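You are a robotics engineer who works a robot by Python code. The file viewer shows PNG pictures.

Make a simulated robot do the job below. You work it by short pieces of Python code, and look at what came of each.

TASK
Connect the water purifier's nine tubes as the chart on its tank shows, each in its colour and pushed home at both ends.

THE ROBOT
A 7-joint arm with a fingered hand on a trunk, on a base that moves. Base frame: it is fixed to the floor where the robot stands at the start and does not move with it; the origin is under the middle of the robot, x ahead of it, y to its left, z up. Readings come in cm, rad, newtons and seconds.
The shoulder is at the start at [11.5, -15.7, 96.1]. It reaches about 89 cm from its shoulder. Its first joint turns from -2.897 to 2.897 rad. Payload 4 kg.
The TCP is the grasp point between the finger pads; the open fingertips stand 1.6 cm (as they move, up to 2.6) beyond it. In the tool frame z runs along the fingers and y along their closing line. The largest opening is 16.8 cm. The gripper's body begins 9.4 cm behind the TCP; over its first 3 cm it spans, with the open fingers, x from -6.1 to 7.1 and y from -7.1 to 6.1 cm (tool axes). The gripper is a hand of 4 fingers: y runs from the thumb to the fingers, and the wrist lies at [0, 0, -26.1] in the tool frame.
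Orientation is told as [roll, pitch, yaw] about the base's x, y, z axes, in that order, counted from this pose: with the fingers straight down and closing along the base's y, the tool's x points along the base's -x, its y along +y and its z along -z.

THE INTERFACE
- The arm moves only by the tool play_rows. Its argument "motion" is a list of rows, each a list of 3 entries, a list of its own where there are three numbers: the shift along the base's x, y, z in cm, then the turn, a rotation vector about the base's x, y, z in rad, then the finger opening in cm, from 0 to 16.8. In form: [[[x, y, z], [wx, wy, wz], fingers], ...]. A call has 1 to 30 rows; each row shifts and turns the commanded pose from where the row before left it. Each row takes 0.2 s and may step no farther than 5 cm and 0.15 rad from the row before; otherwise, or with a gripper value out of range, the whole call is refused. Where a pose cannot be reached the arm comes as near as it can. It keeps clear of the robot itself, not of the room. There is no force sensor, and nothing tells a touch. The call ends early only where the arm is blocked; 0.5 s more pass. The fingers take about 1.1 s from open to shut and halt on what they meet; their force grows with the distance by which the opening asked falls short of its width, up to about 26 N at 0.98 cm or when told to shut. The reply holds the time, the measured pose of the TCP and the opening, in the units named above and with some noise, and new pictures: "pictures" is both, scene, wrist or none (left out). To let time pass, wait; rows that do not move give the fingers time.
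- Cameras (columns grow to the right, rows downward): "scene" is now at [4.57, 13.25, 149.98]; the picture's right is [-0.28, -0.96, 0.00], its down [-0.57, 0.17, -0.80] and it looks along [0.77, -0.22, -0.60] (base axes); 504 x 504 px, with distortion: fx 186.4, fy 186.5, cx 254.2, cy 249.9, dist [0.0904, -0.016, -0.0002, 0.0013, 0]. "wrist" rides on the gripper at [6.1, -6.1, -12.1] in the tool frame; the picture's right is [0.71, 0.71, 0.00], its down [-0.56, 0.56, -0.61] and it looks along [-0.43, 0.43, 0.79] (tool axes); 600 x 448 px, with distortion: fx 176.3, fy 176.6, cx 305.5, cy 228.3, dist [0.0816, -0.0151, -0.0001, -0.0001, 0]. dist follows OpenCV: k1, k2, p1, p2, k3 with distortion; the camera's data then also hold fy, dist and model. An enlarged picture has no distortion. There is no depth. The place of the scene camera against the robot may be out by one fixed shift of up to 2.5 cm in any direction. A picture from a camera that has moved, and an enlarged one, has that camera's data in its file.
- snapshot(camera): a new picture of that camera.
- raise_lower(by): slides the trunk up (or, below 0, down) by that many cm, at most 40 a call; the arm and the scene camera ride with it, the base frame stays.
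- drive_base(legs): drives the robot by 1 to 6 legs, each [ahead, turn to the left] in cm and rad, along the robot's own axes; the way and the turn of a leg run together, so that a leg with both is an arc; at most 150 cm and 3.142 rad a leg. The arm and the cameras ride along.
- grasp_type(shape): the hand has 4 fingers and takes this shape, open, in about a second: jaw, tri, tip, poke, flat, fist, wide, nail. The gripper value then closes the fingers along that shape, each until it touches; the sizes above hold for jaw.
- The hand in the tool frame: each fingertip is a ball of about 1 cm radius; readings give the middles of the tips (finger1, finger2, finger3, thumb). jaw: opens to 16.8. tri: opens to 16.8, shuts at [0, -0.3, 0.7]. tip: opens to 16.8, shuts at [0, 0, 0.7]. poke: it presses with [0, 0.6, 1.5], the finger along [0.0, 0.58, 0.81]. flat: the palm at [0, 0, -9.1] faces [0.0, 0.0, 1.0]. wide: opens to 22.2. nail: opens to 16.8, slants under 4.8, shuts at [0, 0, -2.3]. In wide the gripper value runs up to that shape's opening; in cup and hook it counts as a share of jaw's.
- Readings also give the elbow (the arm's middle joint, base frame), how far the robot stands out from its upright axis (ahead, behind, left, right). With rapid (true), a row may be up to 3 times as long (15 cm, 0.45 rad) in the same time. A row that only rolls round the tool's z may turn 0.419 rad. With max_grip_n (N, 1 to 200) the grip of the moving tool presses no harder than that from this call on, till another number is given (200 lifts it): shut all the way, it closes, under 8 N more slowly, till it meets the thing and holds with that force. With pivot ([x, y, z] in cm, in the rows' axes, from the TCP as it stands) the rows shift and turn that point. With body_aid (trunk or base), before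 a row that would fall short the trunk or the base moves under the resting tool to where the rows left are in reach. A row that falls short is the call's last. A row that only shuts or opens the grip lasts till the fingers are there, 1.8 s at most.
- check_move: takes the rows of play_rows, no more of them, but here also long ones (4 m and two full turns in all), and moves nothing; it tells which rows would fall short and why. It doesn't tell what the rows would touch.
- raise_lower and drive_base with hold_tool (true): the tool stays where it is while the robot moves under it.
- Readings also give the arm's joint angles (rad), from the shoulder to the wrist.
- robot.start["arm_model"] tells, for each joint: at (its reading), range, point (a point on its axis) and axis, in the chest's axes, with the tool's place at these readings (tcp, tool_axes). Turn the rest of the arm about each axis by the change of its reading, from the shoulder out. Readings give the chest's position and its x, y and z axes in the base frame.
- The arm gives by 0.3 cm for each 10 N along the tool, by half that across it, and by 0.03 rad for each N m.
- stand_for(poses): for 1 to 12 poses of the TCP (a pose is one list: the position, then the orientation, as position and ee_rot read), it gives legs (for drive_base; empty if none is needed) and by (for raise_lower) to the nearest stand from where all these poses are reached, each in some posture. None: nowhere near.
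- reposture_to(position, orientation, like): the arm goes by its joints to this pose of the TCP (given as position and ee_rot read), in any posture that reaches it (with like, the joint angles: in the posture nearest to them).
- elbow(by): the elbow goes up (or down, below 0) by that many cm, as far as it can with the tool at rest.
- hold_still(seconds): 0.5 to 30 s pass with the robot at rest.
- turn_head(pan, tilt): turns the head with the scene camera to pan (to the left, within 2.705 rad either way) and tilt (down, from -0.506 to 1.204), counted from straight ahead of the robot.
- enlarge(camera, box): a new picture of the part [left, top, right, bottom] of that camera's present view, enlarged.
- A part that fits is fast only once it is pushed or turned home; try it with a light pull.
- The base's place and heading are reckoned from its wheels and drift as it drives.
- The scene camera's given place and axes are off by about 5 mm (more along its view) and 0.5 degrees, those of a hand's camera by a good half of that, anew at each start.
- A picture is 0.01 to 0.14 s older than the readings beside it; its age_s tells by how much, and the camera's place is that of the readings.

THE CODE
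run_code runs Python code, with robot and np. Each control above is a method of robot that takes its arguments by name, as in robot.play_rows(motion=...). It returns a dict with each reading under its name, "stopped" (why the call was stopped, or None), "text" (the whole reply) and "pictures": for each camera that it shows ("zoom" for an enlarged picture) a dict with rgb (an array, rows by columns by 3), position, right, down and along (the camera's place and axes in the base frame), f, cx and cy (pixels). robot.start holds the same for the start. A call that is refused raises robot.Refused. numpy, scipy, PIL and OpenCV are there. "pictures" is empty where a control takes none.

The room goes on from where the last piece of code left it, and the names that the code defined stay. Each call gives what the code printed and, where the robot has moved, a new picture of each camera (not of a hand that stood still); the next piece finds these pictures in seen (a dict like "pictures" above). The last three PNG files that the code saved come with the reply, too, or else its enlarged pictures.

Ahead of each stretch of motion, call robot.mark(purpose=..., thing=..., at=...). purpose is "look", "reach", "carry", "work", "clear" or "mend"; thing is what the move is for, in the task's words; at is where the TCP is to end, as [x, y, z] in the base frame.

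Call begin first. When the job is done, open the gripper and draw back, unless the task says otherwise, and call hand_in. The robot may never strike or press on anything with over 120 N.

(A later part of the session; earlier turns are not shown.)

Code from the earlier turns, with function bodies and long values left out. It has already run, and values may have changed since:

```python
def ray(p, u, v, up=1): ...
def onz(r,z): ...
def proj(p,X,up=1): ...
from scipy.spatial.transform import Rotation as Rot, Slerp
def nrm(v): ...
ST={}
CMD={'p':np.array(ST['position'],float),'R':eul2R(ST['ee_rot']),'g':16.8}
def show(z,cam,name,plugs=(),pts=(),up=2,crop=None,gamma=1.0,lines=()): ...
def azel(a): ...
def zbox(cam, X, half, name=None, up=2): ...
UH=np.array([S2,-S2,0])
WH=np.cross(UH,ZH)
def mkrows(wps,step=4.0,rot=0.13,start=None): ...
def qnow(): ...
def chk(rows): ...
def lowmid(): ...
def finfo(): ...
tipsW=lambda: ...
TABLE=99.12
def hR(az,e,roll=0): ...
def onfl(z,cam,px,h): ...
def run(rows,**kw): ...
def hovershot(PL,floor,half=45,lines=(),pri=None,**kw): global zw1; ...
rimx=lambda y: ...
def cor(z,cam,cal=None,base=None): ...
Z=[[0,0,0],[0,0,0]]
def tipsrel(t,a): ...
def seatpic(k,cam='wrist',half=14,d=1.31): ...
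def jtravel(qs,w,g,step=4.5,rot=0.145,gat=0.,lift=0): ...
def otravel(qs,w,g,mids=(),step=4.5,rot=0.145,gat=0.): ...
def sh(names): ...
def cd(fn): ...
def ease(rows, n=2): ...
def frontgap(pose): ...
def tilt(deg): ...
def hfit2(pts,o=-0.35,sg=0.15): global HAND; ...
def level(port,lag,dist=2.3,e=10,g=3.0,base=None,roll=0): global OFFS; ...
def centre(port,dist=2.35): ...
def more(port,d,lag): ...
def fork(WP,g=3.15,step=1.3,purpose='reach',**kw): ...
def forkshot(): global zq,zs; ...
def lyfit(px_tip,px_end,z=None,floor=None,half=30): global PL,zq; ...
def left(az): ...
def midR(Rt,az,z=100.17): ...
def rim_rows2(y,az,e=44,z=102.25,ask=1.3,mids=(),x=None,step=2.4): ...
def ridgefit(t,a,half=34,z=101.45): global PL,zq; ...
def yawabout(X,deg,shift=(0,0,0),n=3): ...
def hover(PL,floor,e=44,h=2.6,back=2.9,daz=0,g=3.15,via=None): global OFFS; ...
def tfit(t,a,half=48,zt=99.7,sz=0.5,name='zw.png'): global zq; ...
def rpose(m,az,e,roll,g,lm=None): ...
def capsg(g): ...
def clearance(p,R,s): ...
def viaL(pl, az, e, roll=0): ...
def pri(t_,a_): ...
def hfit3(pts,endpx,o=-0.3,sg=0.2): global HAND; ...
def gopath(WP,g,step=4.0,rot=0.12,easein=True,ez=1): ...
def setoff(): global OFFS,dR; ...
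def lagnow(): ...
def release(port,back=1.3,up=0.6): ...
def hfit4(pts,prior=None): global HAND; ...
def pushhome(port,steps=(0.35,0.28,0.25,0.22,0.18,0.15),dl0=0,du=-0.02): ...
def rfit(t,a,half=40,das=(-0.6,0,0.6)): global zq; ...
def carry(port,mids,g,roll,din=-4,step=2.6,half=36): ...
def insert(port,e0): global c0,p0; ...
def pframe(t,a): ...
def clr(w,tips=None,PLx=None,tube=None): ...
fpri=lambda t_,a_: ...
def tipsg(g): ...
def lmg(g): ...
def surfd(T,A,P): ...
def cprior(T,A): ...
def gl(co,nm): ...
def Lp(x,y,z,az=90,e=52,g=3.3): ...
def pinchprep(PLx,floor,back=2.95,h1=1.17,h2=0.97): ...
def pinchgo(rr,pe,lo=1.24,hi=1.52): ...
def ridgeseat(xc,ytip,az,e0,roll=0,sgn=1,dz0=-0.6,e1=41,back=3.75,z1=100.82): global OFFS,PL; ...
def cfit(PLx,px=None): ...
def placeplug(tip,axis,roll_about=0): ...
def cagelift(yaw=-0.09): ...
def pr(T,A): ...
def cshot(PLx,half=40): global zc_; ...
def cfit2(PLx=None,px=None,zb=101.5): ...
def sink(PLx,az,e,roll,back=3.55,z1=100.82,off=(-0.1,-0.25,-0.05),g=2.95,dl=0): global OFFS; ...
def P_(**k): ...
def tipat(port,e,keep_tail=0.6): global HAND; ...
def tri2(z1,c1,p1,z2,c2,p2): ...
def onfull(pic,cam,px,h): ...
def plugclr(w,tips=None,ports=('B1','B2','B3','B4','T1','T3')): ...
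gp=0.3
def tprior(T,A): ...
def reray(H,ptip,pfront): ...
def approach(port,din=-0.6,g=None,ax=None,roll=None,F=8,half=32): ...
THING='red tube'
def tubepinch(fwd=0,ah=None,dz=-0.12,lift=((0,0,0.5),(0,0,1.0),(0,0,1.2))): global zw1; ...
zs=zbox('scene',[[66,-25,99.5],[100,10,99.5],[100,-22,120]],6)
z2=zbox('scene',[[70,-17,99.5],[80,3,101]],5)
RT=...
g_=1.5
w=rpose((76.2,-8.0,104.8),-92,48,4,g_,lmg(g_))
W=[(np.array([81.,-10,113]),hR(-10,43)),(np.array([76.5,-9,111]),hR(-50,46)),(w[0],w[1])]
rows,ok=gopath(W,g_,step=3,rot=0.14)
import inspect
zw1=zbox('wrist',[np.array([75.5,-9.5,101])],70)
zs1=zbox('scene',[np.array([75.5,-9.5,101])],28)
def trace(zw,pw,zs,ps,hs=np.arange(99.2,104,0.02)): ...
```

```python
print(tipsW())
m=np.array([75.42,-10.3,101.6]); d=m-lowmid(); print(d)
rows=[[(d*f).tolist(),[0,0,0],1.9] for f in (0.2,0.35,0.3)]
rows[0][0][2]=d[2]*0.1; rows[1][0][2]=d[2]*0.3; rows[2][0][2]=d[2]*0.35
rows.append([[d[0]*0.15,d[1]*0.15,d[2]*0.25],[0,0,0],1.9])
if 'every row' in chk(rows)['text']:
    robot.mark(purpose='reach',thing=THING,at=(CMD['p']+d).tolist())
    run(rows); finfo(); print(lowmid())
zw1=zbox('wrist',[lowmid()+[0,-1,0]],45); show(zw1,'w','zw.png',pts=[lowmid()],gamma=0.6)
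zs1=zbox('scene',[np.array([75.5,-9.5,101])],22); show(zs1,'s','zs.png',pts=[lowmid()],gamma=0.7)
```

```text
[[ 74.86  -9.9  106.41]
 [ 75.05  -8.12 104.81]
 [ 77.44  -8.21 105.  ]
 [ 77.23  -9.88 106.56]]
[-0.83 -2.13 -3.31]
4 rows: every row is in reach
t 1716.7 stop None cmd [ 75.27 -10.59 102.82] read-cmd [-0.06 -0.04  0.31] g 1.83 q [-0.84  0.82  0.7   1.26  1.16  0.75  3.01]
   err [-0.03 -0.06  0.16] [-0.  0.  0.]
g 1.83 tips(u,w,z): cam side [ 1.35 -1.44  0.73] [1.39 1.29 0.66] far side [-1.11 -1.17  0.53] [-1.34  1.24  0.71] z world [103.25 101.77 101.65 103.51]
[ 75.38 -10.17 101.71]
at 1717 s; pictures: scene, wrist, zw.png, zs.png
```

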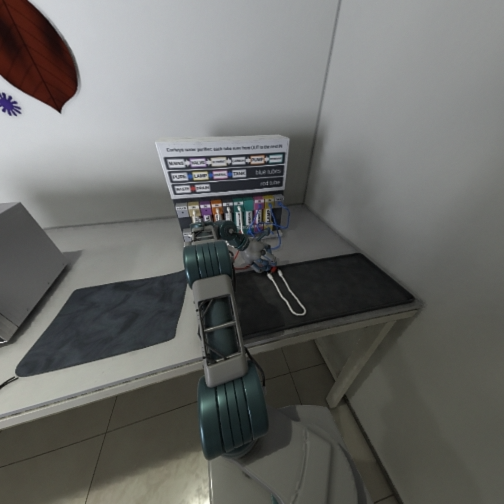

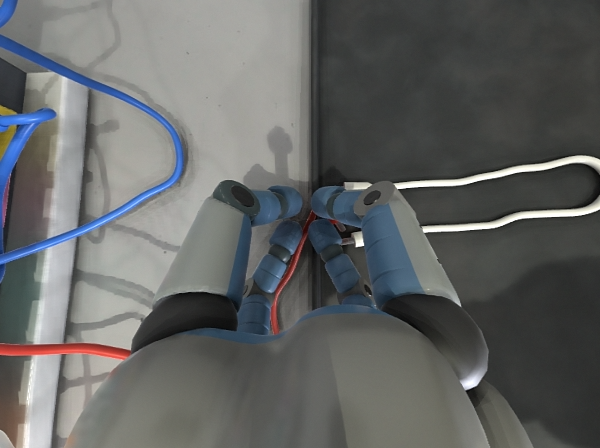

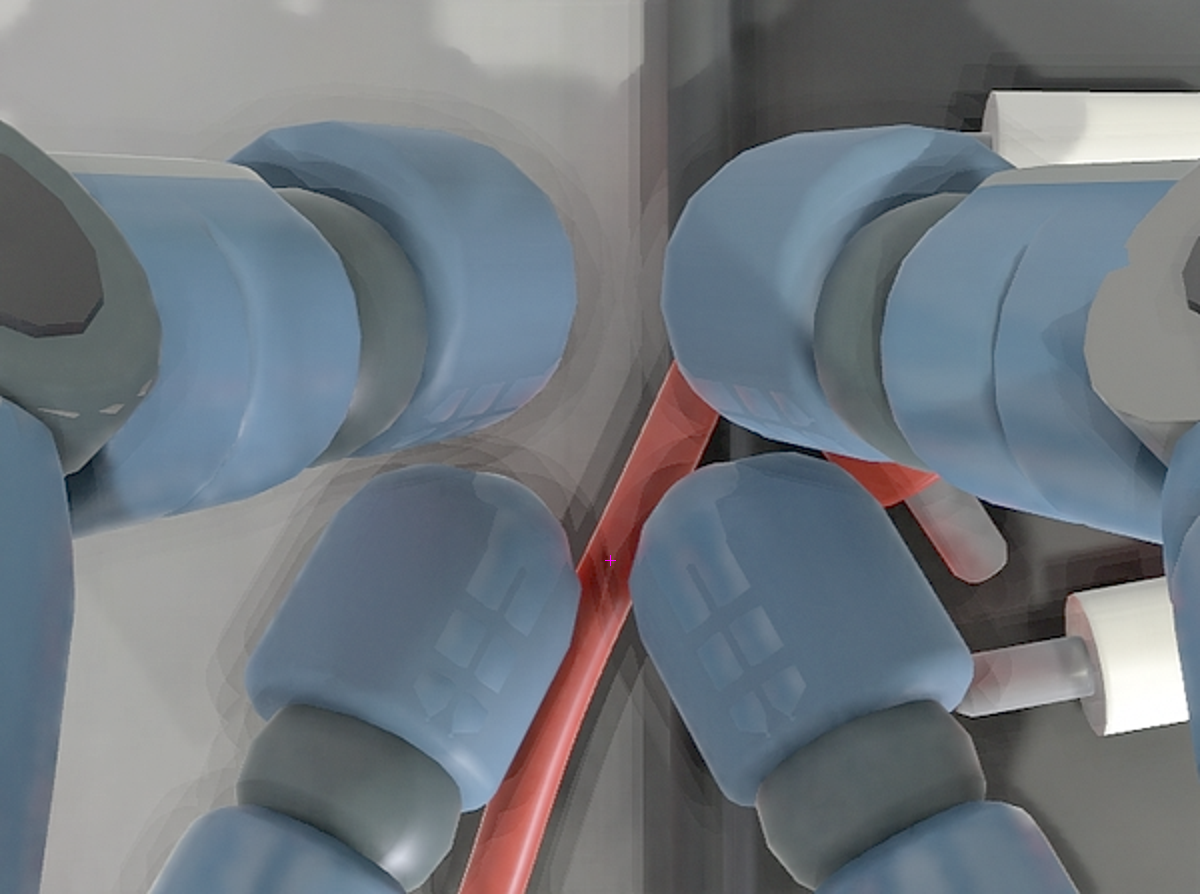

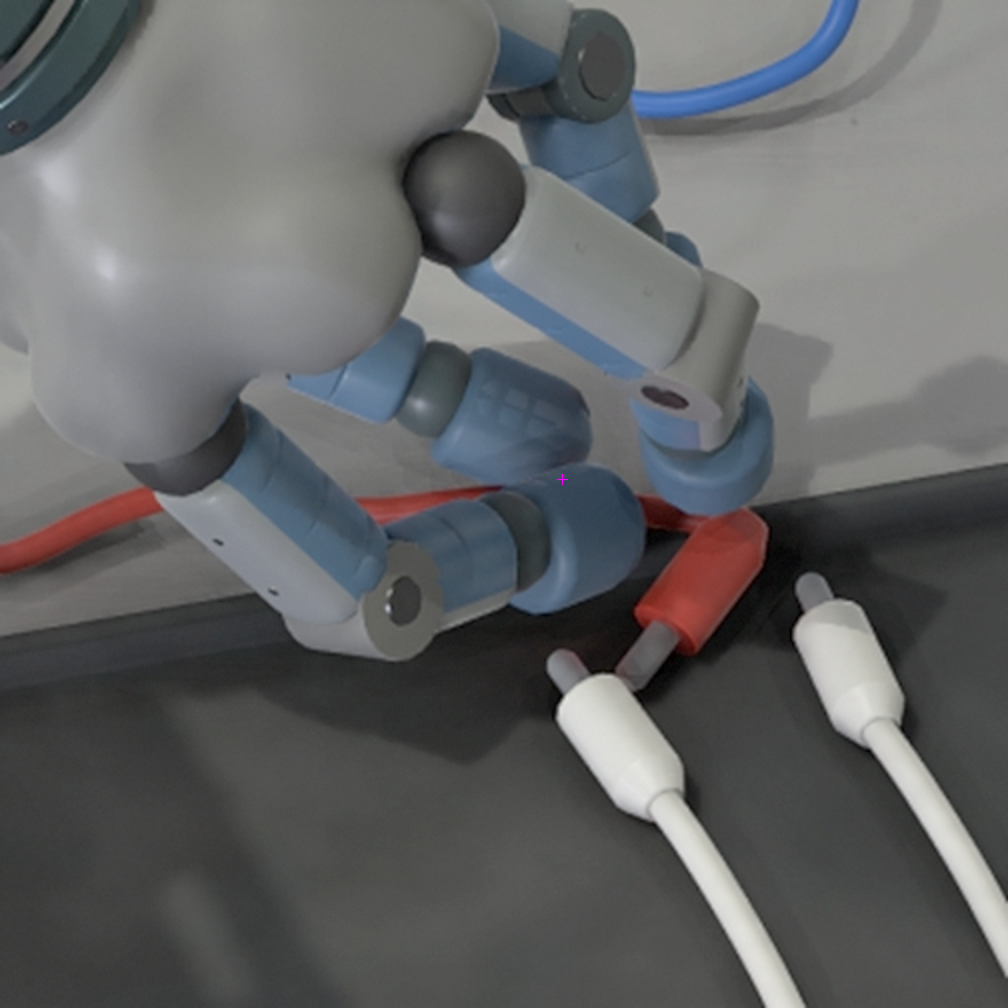

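```python
robot.mark(purpose='reach',thing=THING,at=CMD['p'].tolist())
run([[[0,0,0],[0,0,0],gp],Z+[gp]],max_grip_n=8,quiet=True); finfo(); print(lowmid())
f=np.array(ST['fingertips']); wl=(abs(f[1]@WH)+abs(f[2]@WH))/2; print(wl)
if wl>0.9:
    robot.mark(purpose='carry',thing=THING,at=(CMD['p']+[0,0.8,4]).tolist())
    run([[[0,0,0.5],[0,0,0],gp],[[0,0.1,1.0],[0,0,0],gp],[[0,0.3,1.3],[0,0,0],gp],[[0,0.4,1.2],[0,0,0],gp]],max_grip_n=8,quiet=True); finfo()
zw1=zbox('wrist',[lowmid()+[0,-1,0]],55); show(zw1,'w','zw.png',pts=[lowmid()],gamma=0.6)
zs1=zbox('scene',[lowmid()+[0,0,-2]],25); show(zs1,'s','zs.png',pts=[lowmid()],gamma=0.7)
```

```text
g 0.0 tips(u,w,z): cam side [ 0.72 -0.71  0.99] [0.66 0.71 0.95] far side [-0.62 -0.56  0.75] [-0.85  0.89  0.98] z world [102.7  101.99 101.76 102.78]
[ 75.59 -10.55 101.87]
0.7247844507162112
at 1719 s; pictures: scene, wrist, zw.png, zs.png
```

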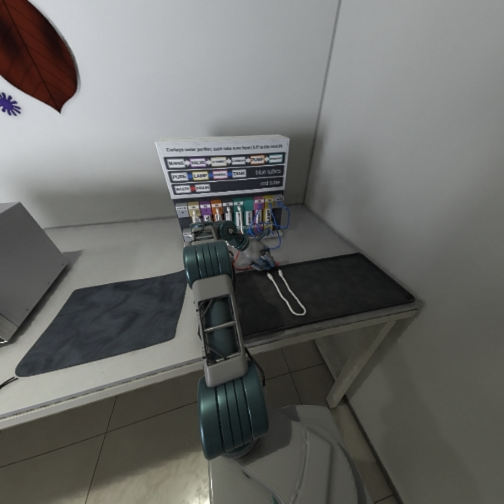

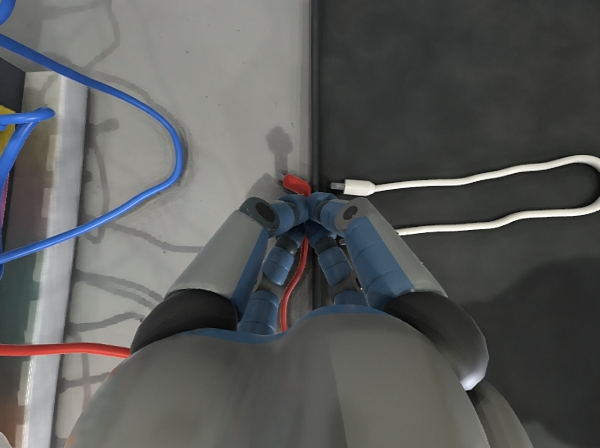

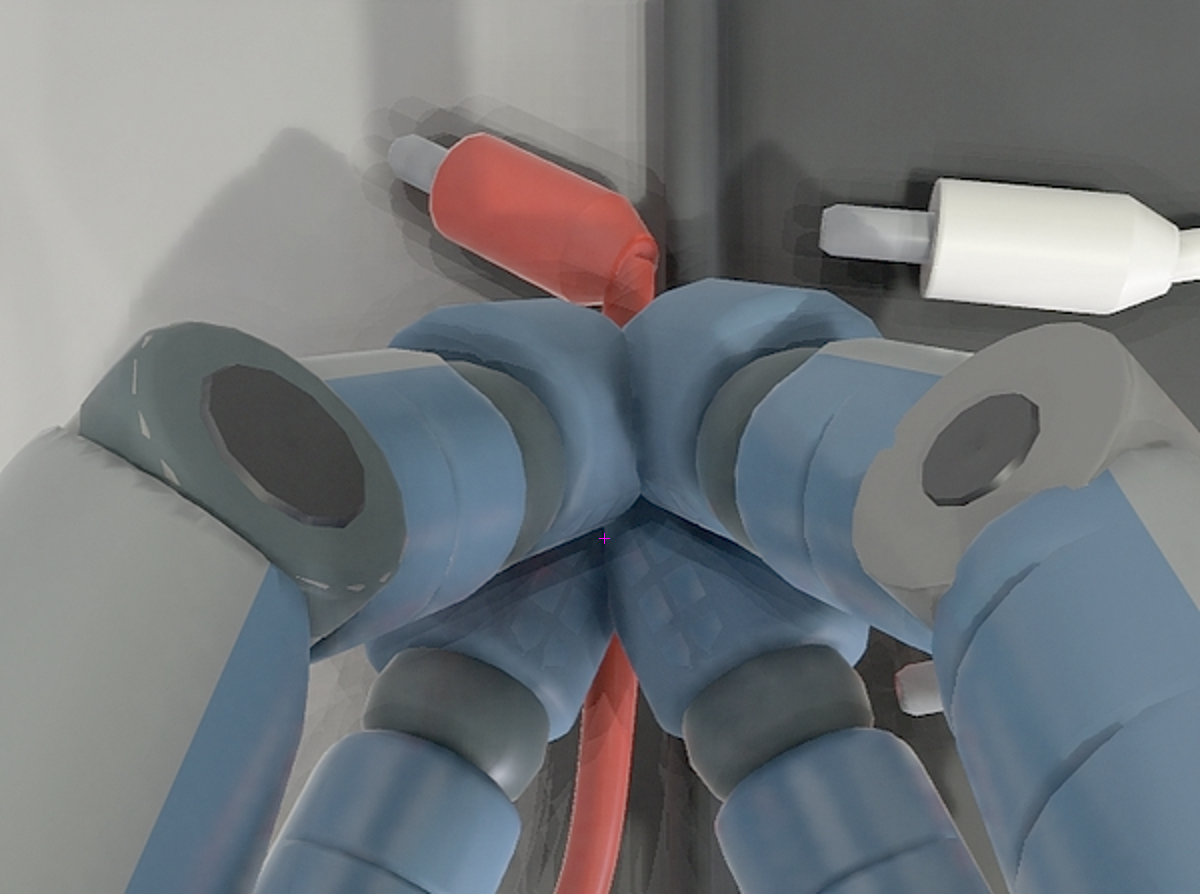

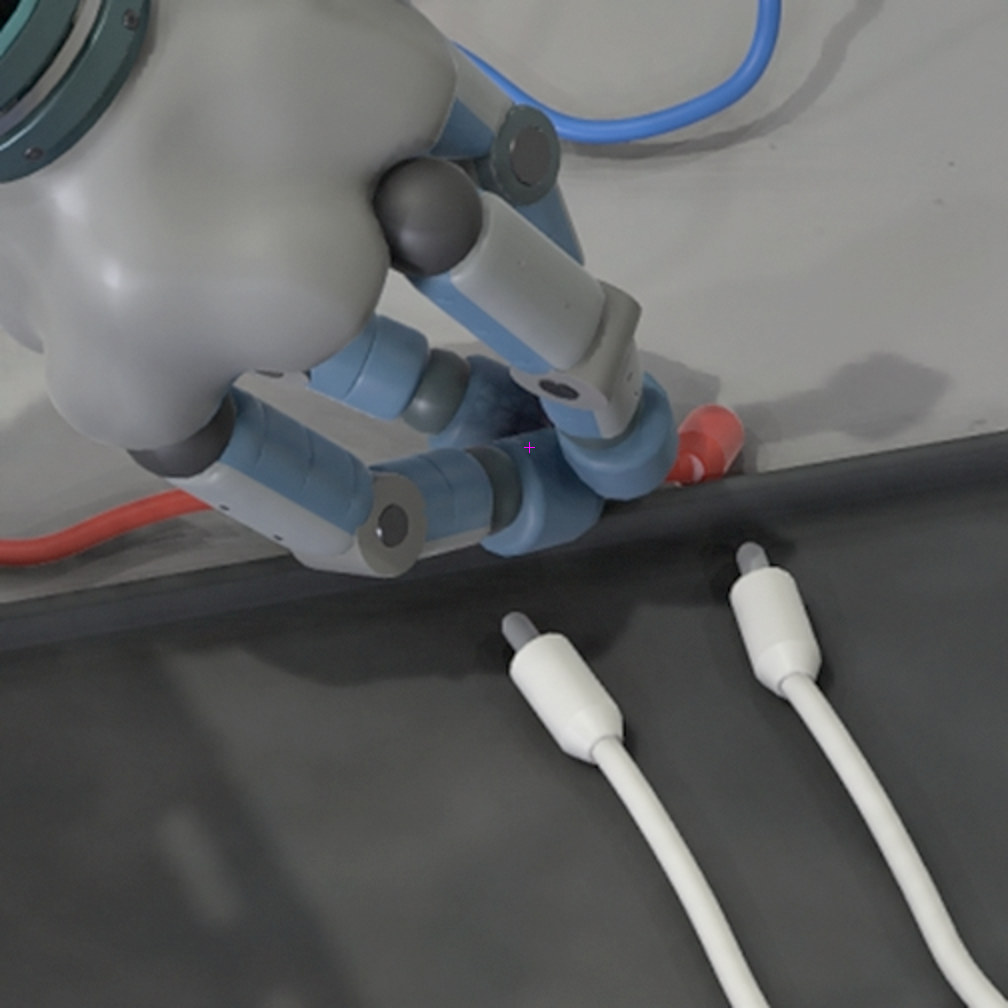

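```python
print(tri2(zw1,'w',(637,255),zs1,'s',(690,467)))
print(tri2(zw1,'w',(455,175),zs1,'s',(718,432)))
zw2=zbox('wrist',[lowmid()+[0,4,-1]],60); show(zw2,'w','zw.png',pts=[lowmid()],gamma=0.6,lines=[[(75.4,-16,100.85),(75.4+0.2,0,100.85)],[(75.4,-16,99.12),(75.6,0,99.12)]])
print(onfl(zw1,'w',[(400,155,99.5),(605,650,100.5),(605,650,101),(590,880,100.2),(590,880,100.8),(660,100,100.85),(720,100,100.85)],0))
print(tipsW())
```

```text
(array([ 75.17, -14.11, 100.79]), np.float64(0.13375608961426708))
(array([ 77.58, -15.77,  99.39]), np.float64(0.21901661508510475))
[[ 78.28 -15.92  99.5 ]
 [ 75.72  -9.37 100.5 ]
 [ 75.68  -9.35 101.  ]
 [ 76.    -6.64 100.2 ]
 [ 75.95  -6.72 100.8 ]
 [ 74.85 -15.89 100.85]
 [ 74.13 -15.85 100.85]]
[[ 74.62 -11.68 102.7 ]
 [ 74.85 -10.54 101.99]
 [ 76.32 -10.57 101.76]
 [ 76.04 -11.66 102.78]]
at 1722 s; pictures: zw.png
```

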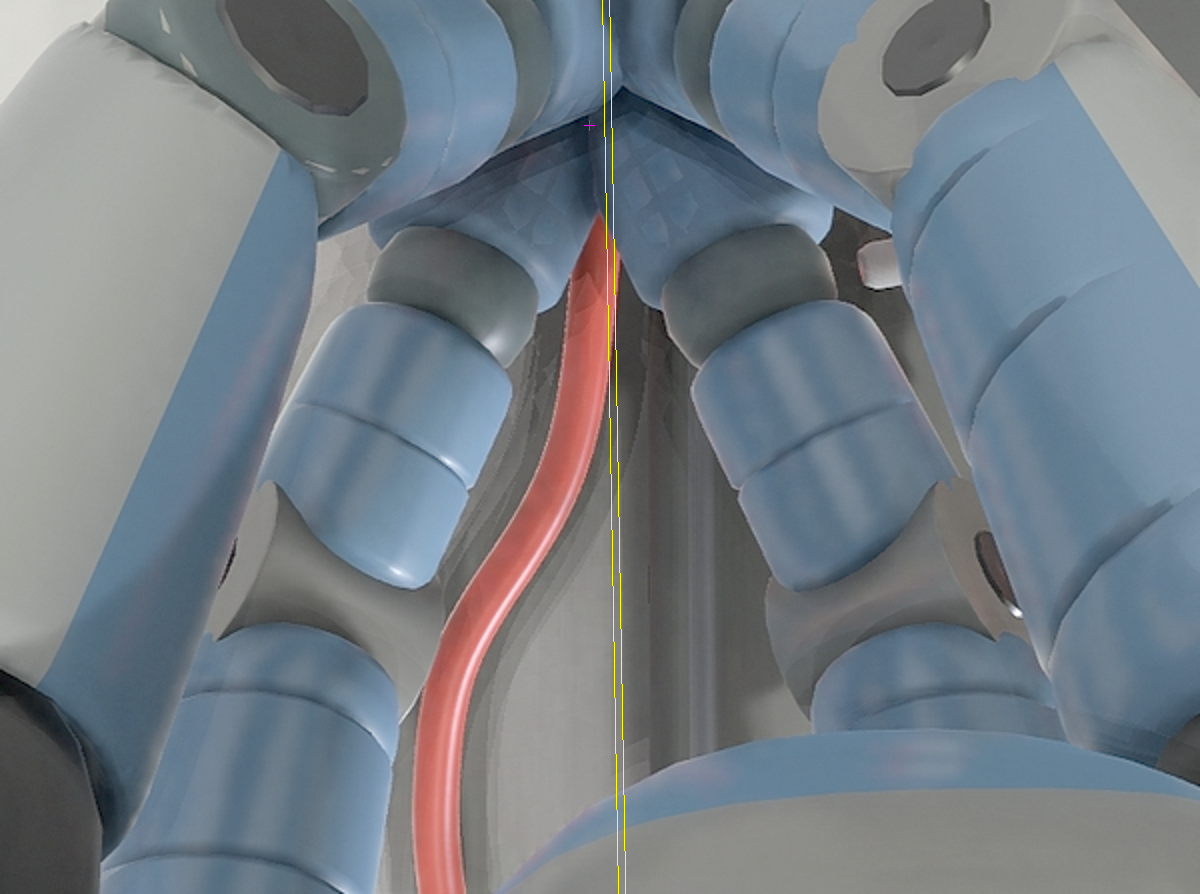

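```python
lmc=-0.72*UH+np.array([0,0,0.97]); print(lmc, CMD['p']+CMD['R']@lmc)
m0=CMD['p']+CMD['R']@lmc
WPs=[rpose(m0+d,az,48,ro,gp,lmc) for d,az,ro in [((0.6,0,0.0),-91,3),((1.1,0,-0.3),-89,2),((1.4,0,-0.75),-87,1),((1.75,0.1,-1.05),-85,0),((2.4,0.3,-1.2),-83,0)]]
rows=mkrows(WPs,step=0.8,rot=0.06)
for r_ in rows: r_[2]=gp
if 'every row' in chk(rows)['text']:
    robot.mark(purpose='mend',thing=THING,at=WPs[-1][0].tolist())
    run(rows,max_grip_n=8); finfo(); print(lowmid())
zw1=zbox('wrist',[lowmid()+[0,-1,0]],60); show(zw1,'w','zw.png',pts=[lowmid()],gamma=0.6)
zs1=zbox('scene',[lowmid()],25); show(zs1,'s','zs.png',pts=[lowmid()],gamma=0.7)
```

```text
[-0.51  0.51  0.97] [ 75.35 -10.71 101.62]
5 rows: every row is in reach
t 1725.8 stop None cmd [ 77.74 -10.3  101.63] read-cmd [-0.03 -0.06  0.02] g 0.0 q [-0.81  0.79  0.73  1.26  1.08  0.72  2.91]
   err [-0.05 -0.06  0.03] [-0.    0.01  0.  ]
g 0.0 tips(u,w,z): cam side [ 0.72 -0.71  0.99] [0.47 0.49 0.87] far side [-0.61 -0.61  0.86] [-0.78  0.91  1.04] z world [101.41 100.61 100.36 101.32]
[ 77.85 -10.46 100.49]
at 1728 s; pictures: scene, wrist, zw.png, zs.png
```

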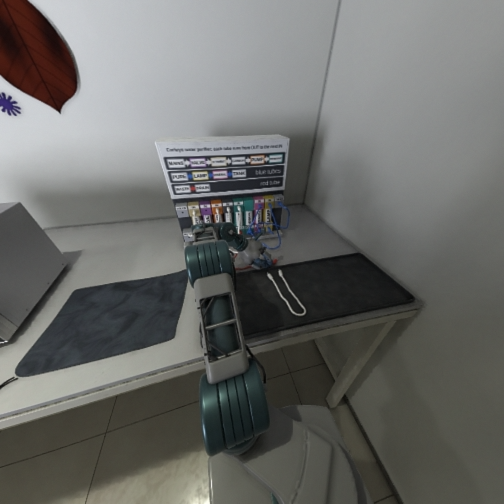

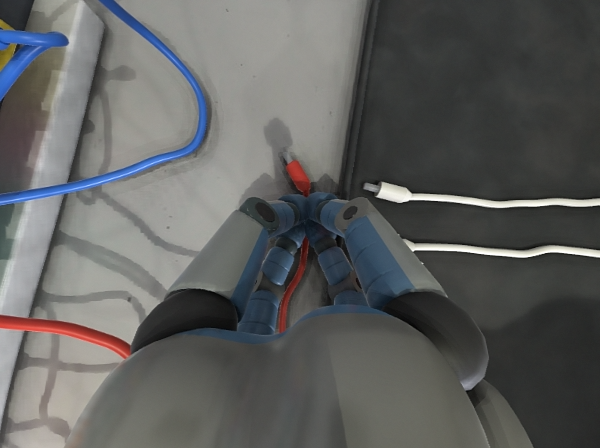

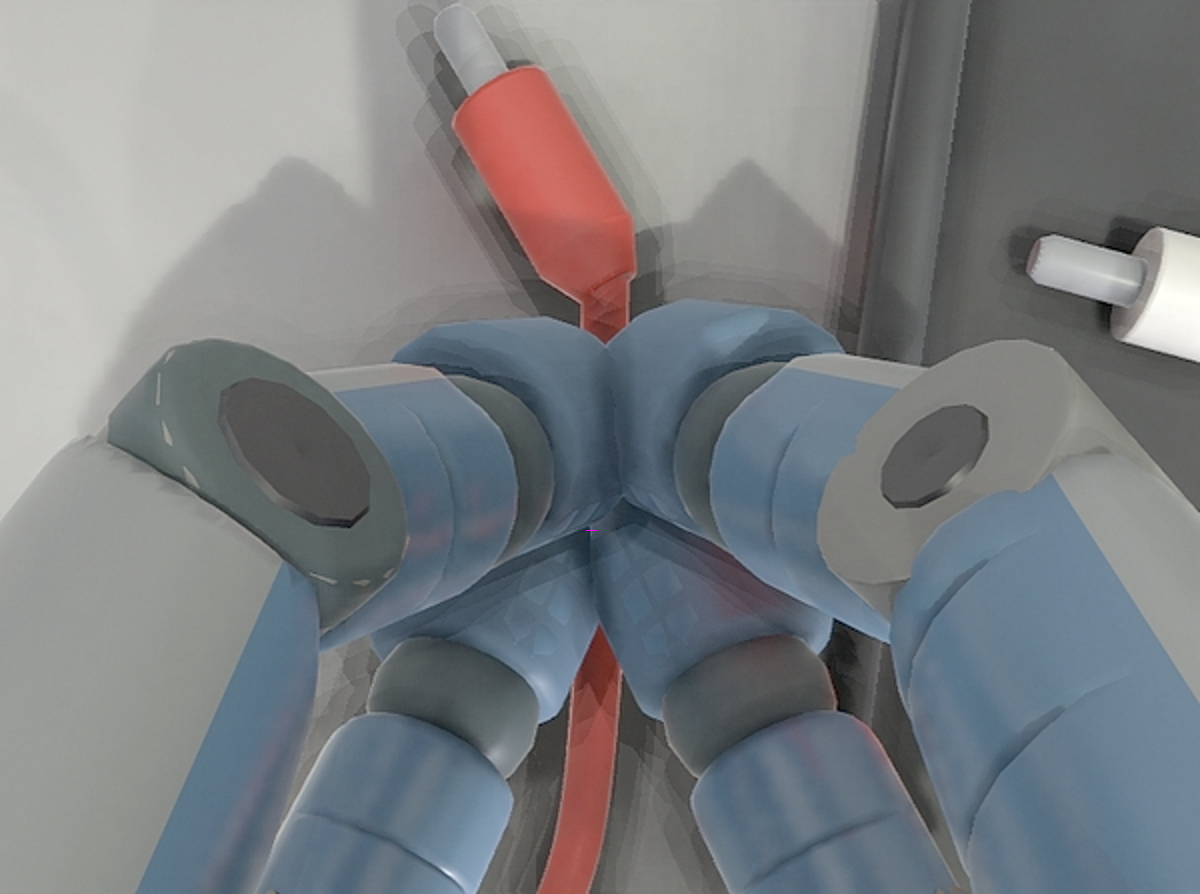

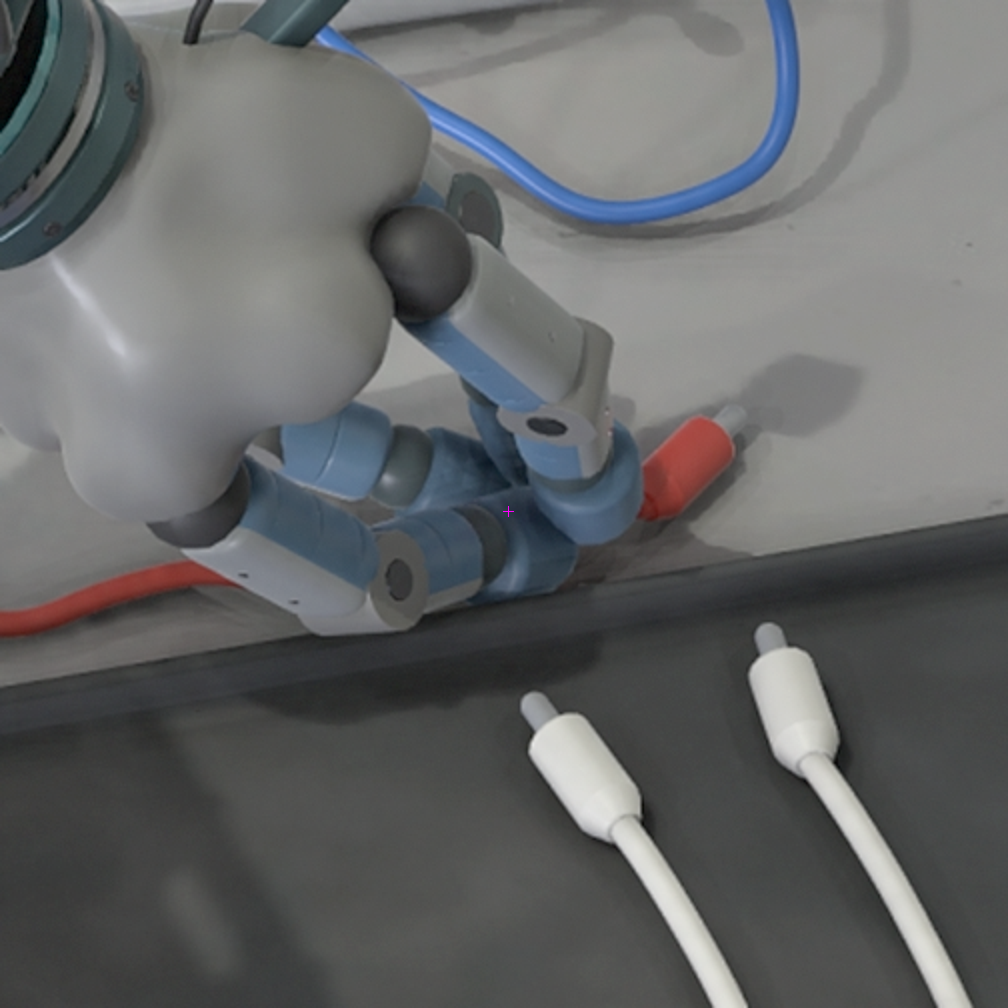

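```python
w=rpose((78.7,-10.6,100.12),-79,49,0,1.5)
d=w[0]-CMD['p']; rr=Rot.from_matrix(w[1]@CMD['R'].T).as_rotvec(); print(d,rr)
rows=[[[d[0]*0.5,d[1]*0.5,0],(rr*0.5).tolist(),gp],[[d[0]*0.5,d[1]*0.5,d[2]*0.3],(rr*0.5).tolist(),1.5],[[0,0,d[2]*0.7],[0,0,0],1.5],Z+[1.5]]
robot.mark(purpose='mend',thing=THING,at=w[0].tolist())
run(rows,max_grip_n=8); finfo(); print(lowmid())
zw1=zbox('wrist',[lowmid()+[0,-2,0]],60)
t,a=onfl(zw1,'w',[(470,50,99.7)],0)[0],None
show(zw1,'w','zw.png',pts=[lowmid()],gamma=0.6)
zs1=zbox('scene',[lowmid()],25); show(zs1,'s','zs.png',pts=[lowmid()],gamma=0.7)
```

```text
[ 1.05 -0.78 -0.18] [0.02 0.   0.07]
t 1728.9 stop None cmd [ 78.79 -11.08 101.45] read-cmd [0.06 0.01 0.19] g 1.46 q [-0.81  0.82  0.7   1.28  0.99  0.69  2.9 ]
   err [ 0.13 -0.07  0.11] [-0. -0. -0.]
g 1.46 tips(u,w,z): cam side [ 1.17 -1.25  0.68] [1.17 1.21 0.68] far side [-1.01 -1.    0.46] [-1.24  1.26  0.66] z world [101.82 100.56 100.26 101.83]
[ 78.98 -10.64 100.41]
at 1729 s; pictures: scene, wrist, zw.png, zs.png
```

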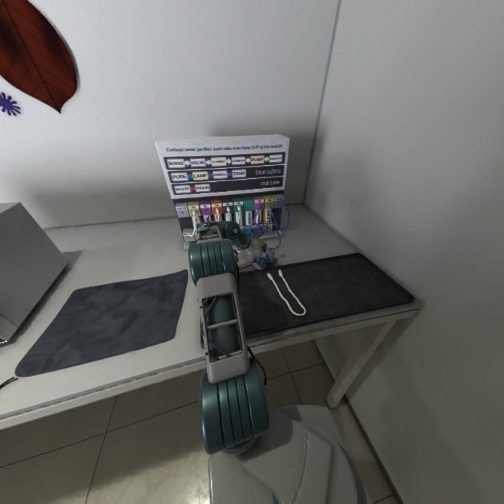

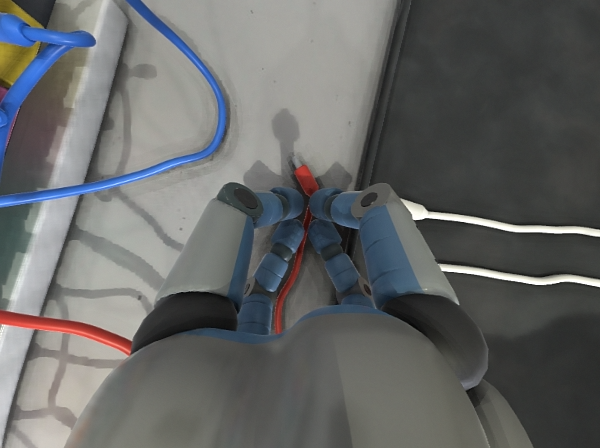

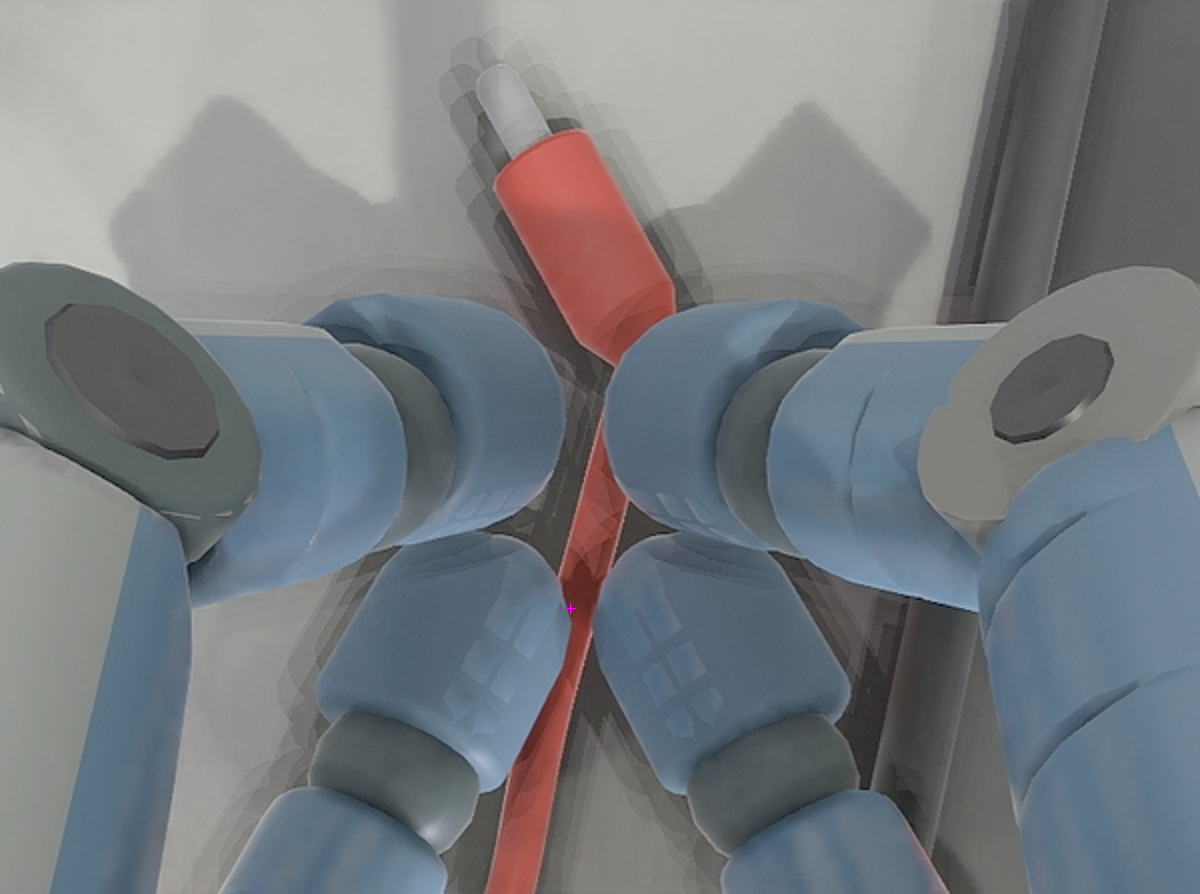

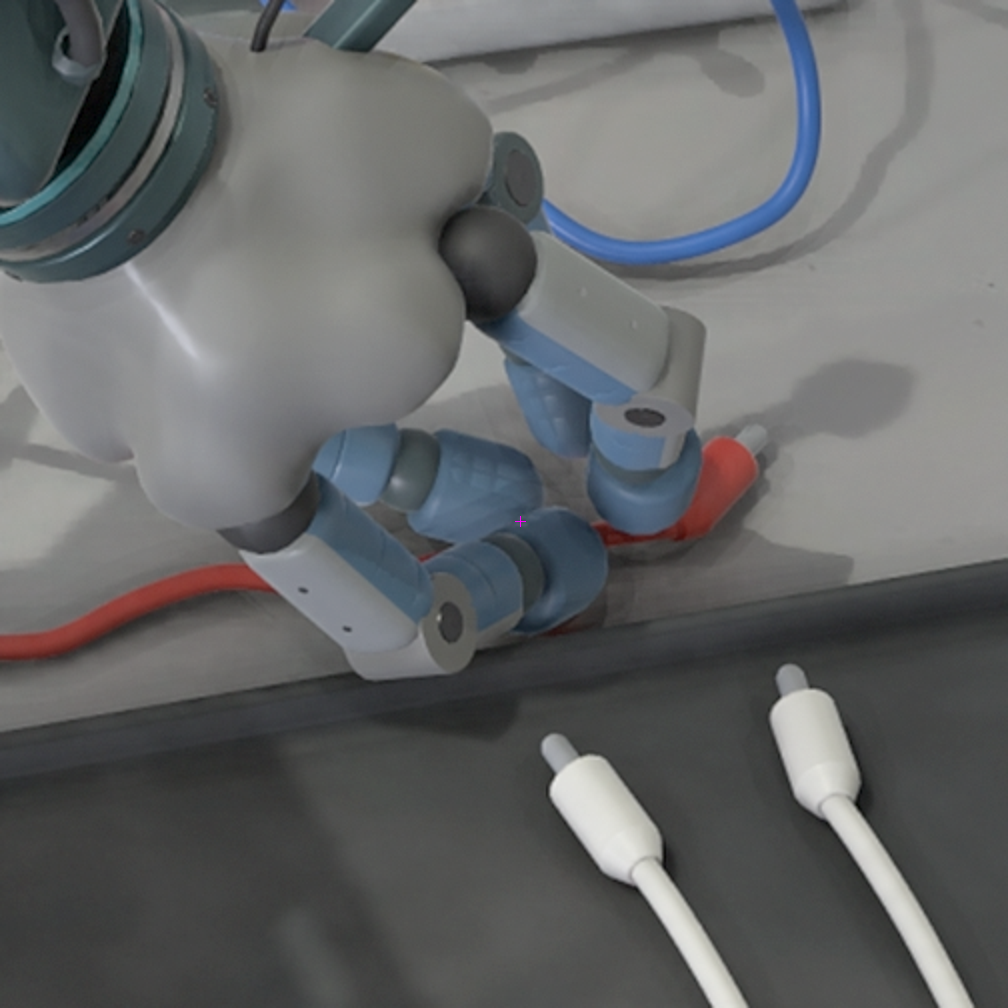

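```python
rows=[[[0.5,0.0,0.05],[0,0,0],1.5],[[0.8,0.05,0],[0,0,0],1.5],[[0.8,0.05,-0.05],[0,0,0],1.5],[[0.5,0.0,-0.03],[0,0,0],1.5]]
robot.mark(purpose='mend',thing=THING,at=(CMD['p']+[2.6,0.1,0]).tolist())
run(rows,max_grip_n=8); finfo(); print(lowmid())
zw1=zbox('wrist',[lowmid()+[0,-2,0]],60)
show(zw1,'w','zw.png',pts=[lowmid()],gamma=0.6)
zs1=zbox('scene',[lowmid()],25); show(zs1,'s','zs.png',pts=[lowmid()],gamma=0.7)
```

```text
t 1730.5 stop None cmd [ 81.39 -10.98 101.42] read-cmd [-0.04 -0.08  0.24] g 1.35 q [-0.71  0.69  0.78  1.15  1.05  0.73  2.85]
   err [ 0.01 -0.22  0.11] [-0. -0. -0.]
g 1.35 tips(u,w,z): cam side [ 1.17 -1.25  0.68] [1.17 1.21 0.68] far side [-1.32 -1.27  0.68] [-1.24  1.26  0.66] z world [101.77 100.14 100.21 101.77]
[ 81.32 -10.69 100.15]
at 1731 s; pictures: scene, wrist, zw.png, zs.png
```

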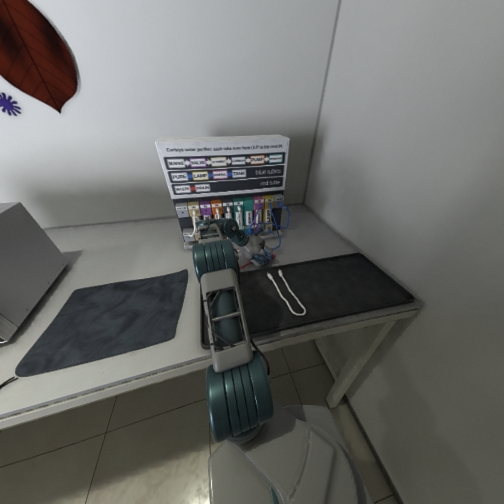

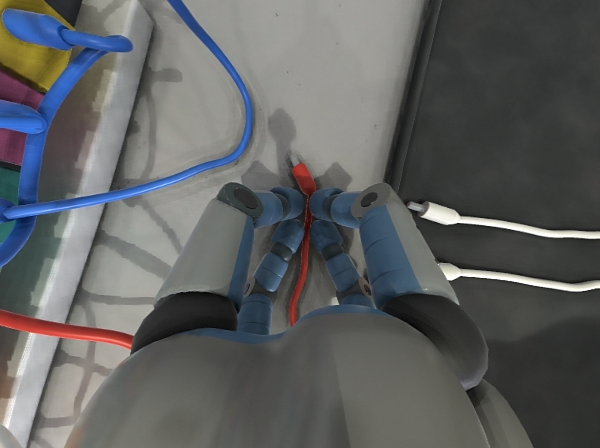

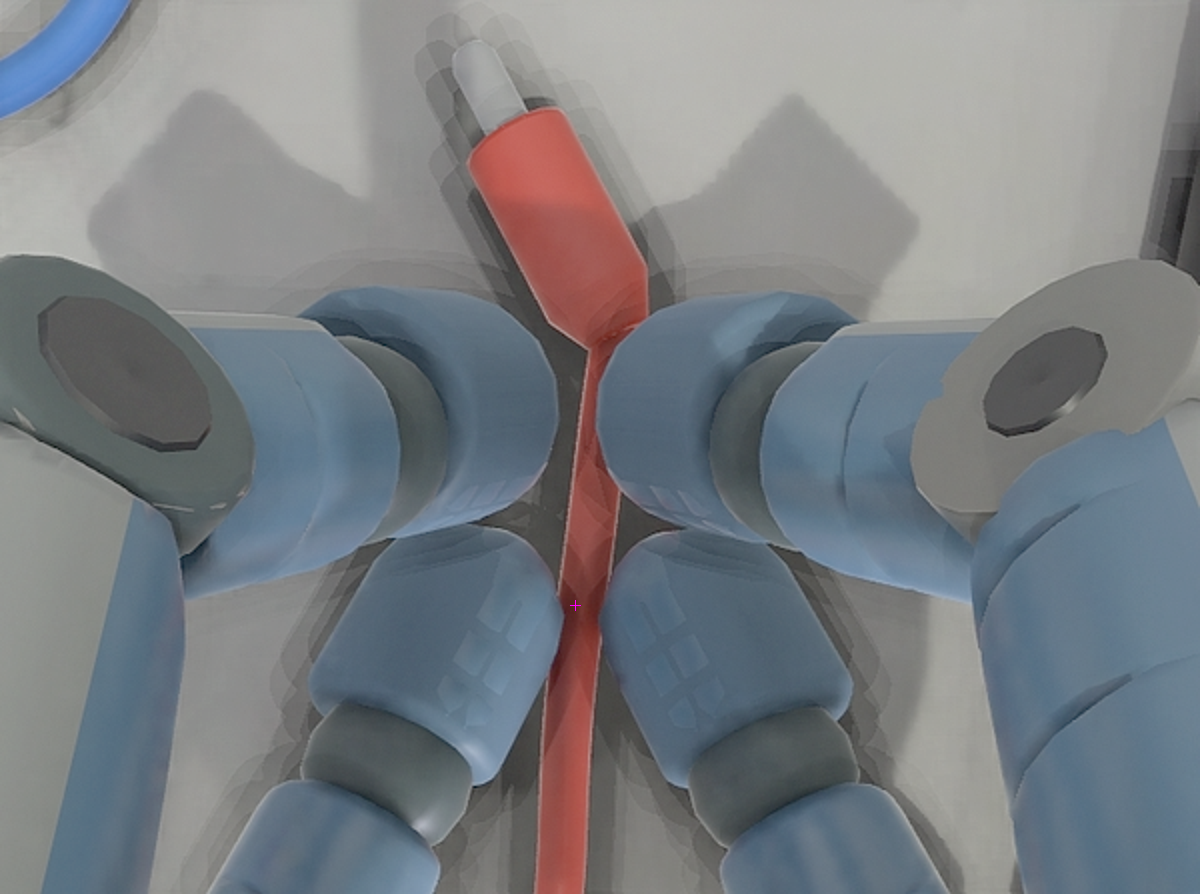

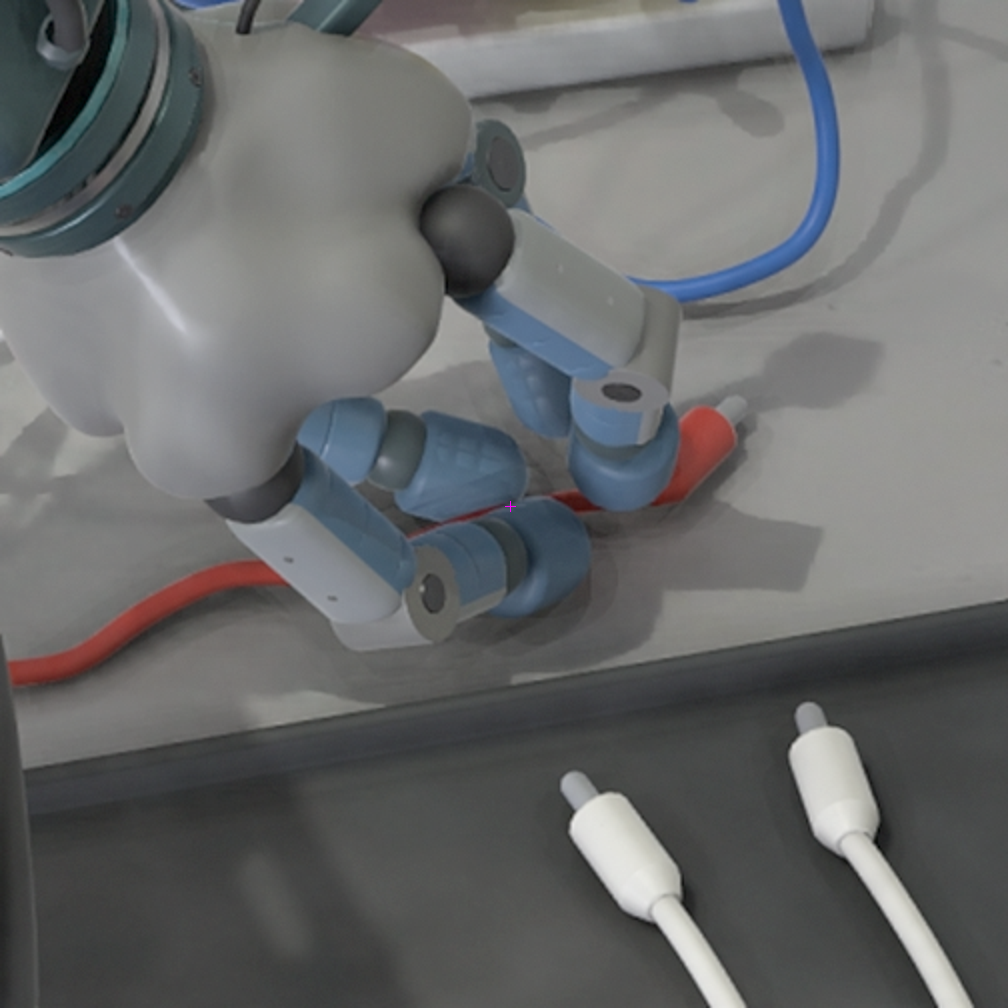

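```python
Hh=tri2(zw1,'w',(615,340),zs1,'s',(672,490)); Tt=tri2(zw1,'w',(472,45),zs1,'s',(740,402)); print(Hh,Tt)
X=onfl(zw1,'w',[(615,340,99.85),(470,42,99.8),(515,135,99.82)],0); print(X, azel(nrm(X[1]-X[0])), np.linalg.norm(X[1]-X[0]))
PL=hovershot((X[1],nrm(X[1]-X[0])),TABLE,half=45); print(PL,azel(PL[1]))
```

```text
(array([ 81.41, -14.4 ,  99.63]), np.float64(0.6028737464599867)) (array([ 83.95, -17.39,  99.81]), np.float64(0.045849109331299265))
[[ 81.46 -14.04  99.85]
 [ 83.99 -17.46  99.8 ]
 [ 83.19 -16.38  99.82]] [-0.93 -0.01] 4.244172027920851
fit tip [ 84.   -17.31  99.81] az,el [-51.3  -1.1] n [72] med 0.5 sd [0.01 0.02 0.05] [0.23 0.95] {}
score 55.4
back,left,up [6.85 2.05 0.21]
(array([ 84.  , -17.31,  99.81]), array([ 0.63, -0.78, -0.02])) [-0.89 -0.02]
at 1731 s; pictures: zw.png
```

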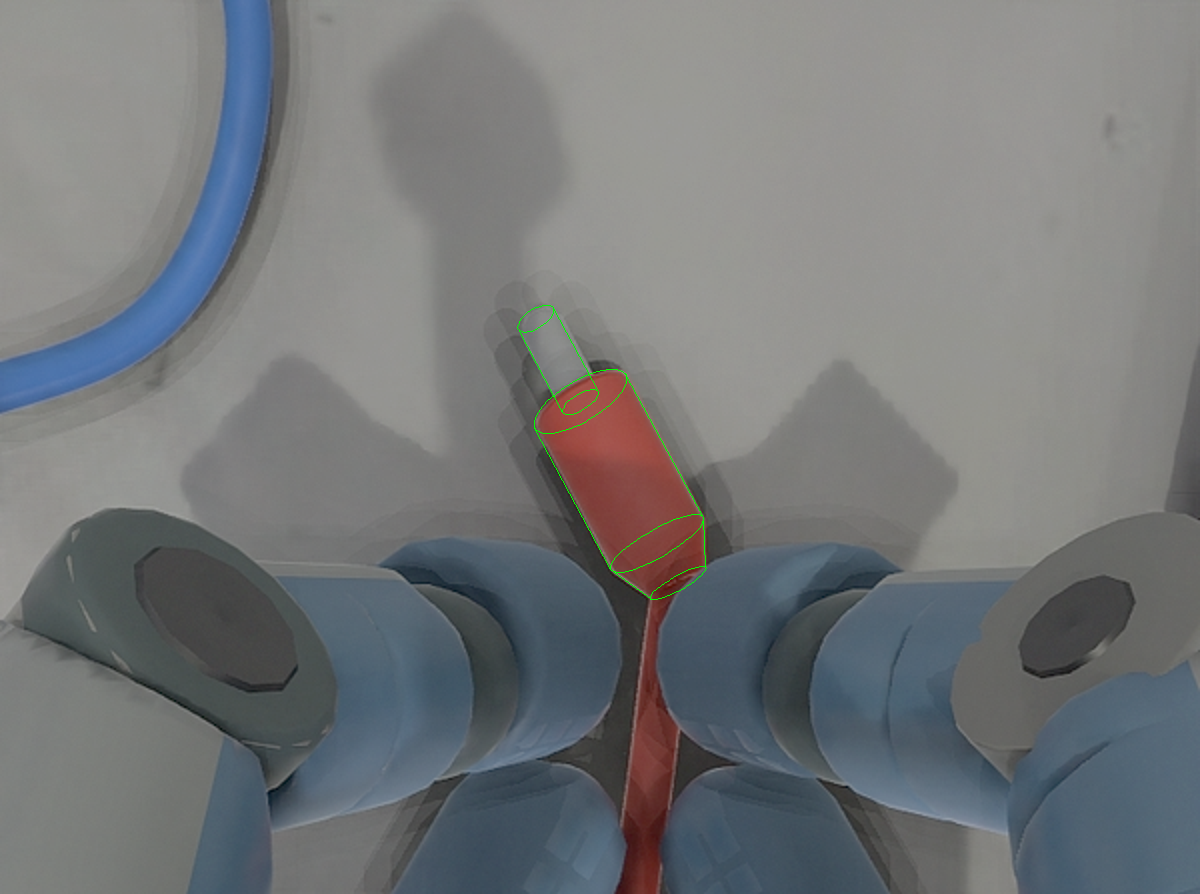

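```python
WPs=[rpose(m,az,50,0,1.5) for m,az in [((81.45,-11.4,100.12),-75),((81.5,-12.2,100.12),-69),((81.5,-12.85,100.1),-64),((81.45,-13.2,100.08),-61)]]
rows=mkrows(WPs,step=1.0,rot=0.12)
for r_ in rows: r_[2]=1.5
if 'every row' in chk(rows)['text']:
    robot.mark(purpose='reach',thing=THING,at=WPs[-1][0].tolist())
    run(rows,max_grip_n=8); finfo(); print(lowmid())
PL=hovershot((PL[0]+[0.3,0,0],PL[1]),TABLE,half=45); print(PL,azel(PL[1]))
```

```text
4 rows: every row is in reach
t 1732.0 stop None cmd [ 81.7  -13.65 101.4 ] read-cmd [-0.05  0.06  0.03] g 1.35 q [-0.82  0.99  0.6   1.43  0.63  0.54  2.77]
   err [ 0.03 -0.03 -0.01] [-0.  0.  0.]
g 1.35 tips(u,w,z): cam side [ 1.17 -1.25  0.68] [1.17 1.21 0.68] far side [-1.12 -1.21  0.69] [-1.24  1.26  0.66] z world [101.62 100.14 100.08 101.62]
[ 81.52 -13.25 100.1 ]
fit tip [ 84.48 -18.5   99.81] az,el [-51.9  -0.2] n [29] med 0.5 sd [0.02 0.03 0.07] [0.48 1.95] {}
score 15.9
back,left,up [5.96 0.9  0.26]
(array([ 84.48, -18.5 ,  99.81]), array([ 0.62, -0.79, -0.  ])) [-0.91 -0.  ]
at 1732 s; pictures: scene, wrist, zw.png
```

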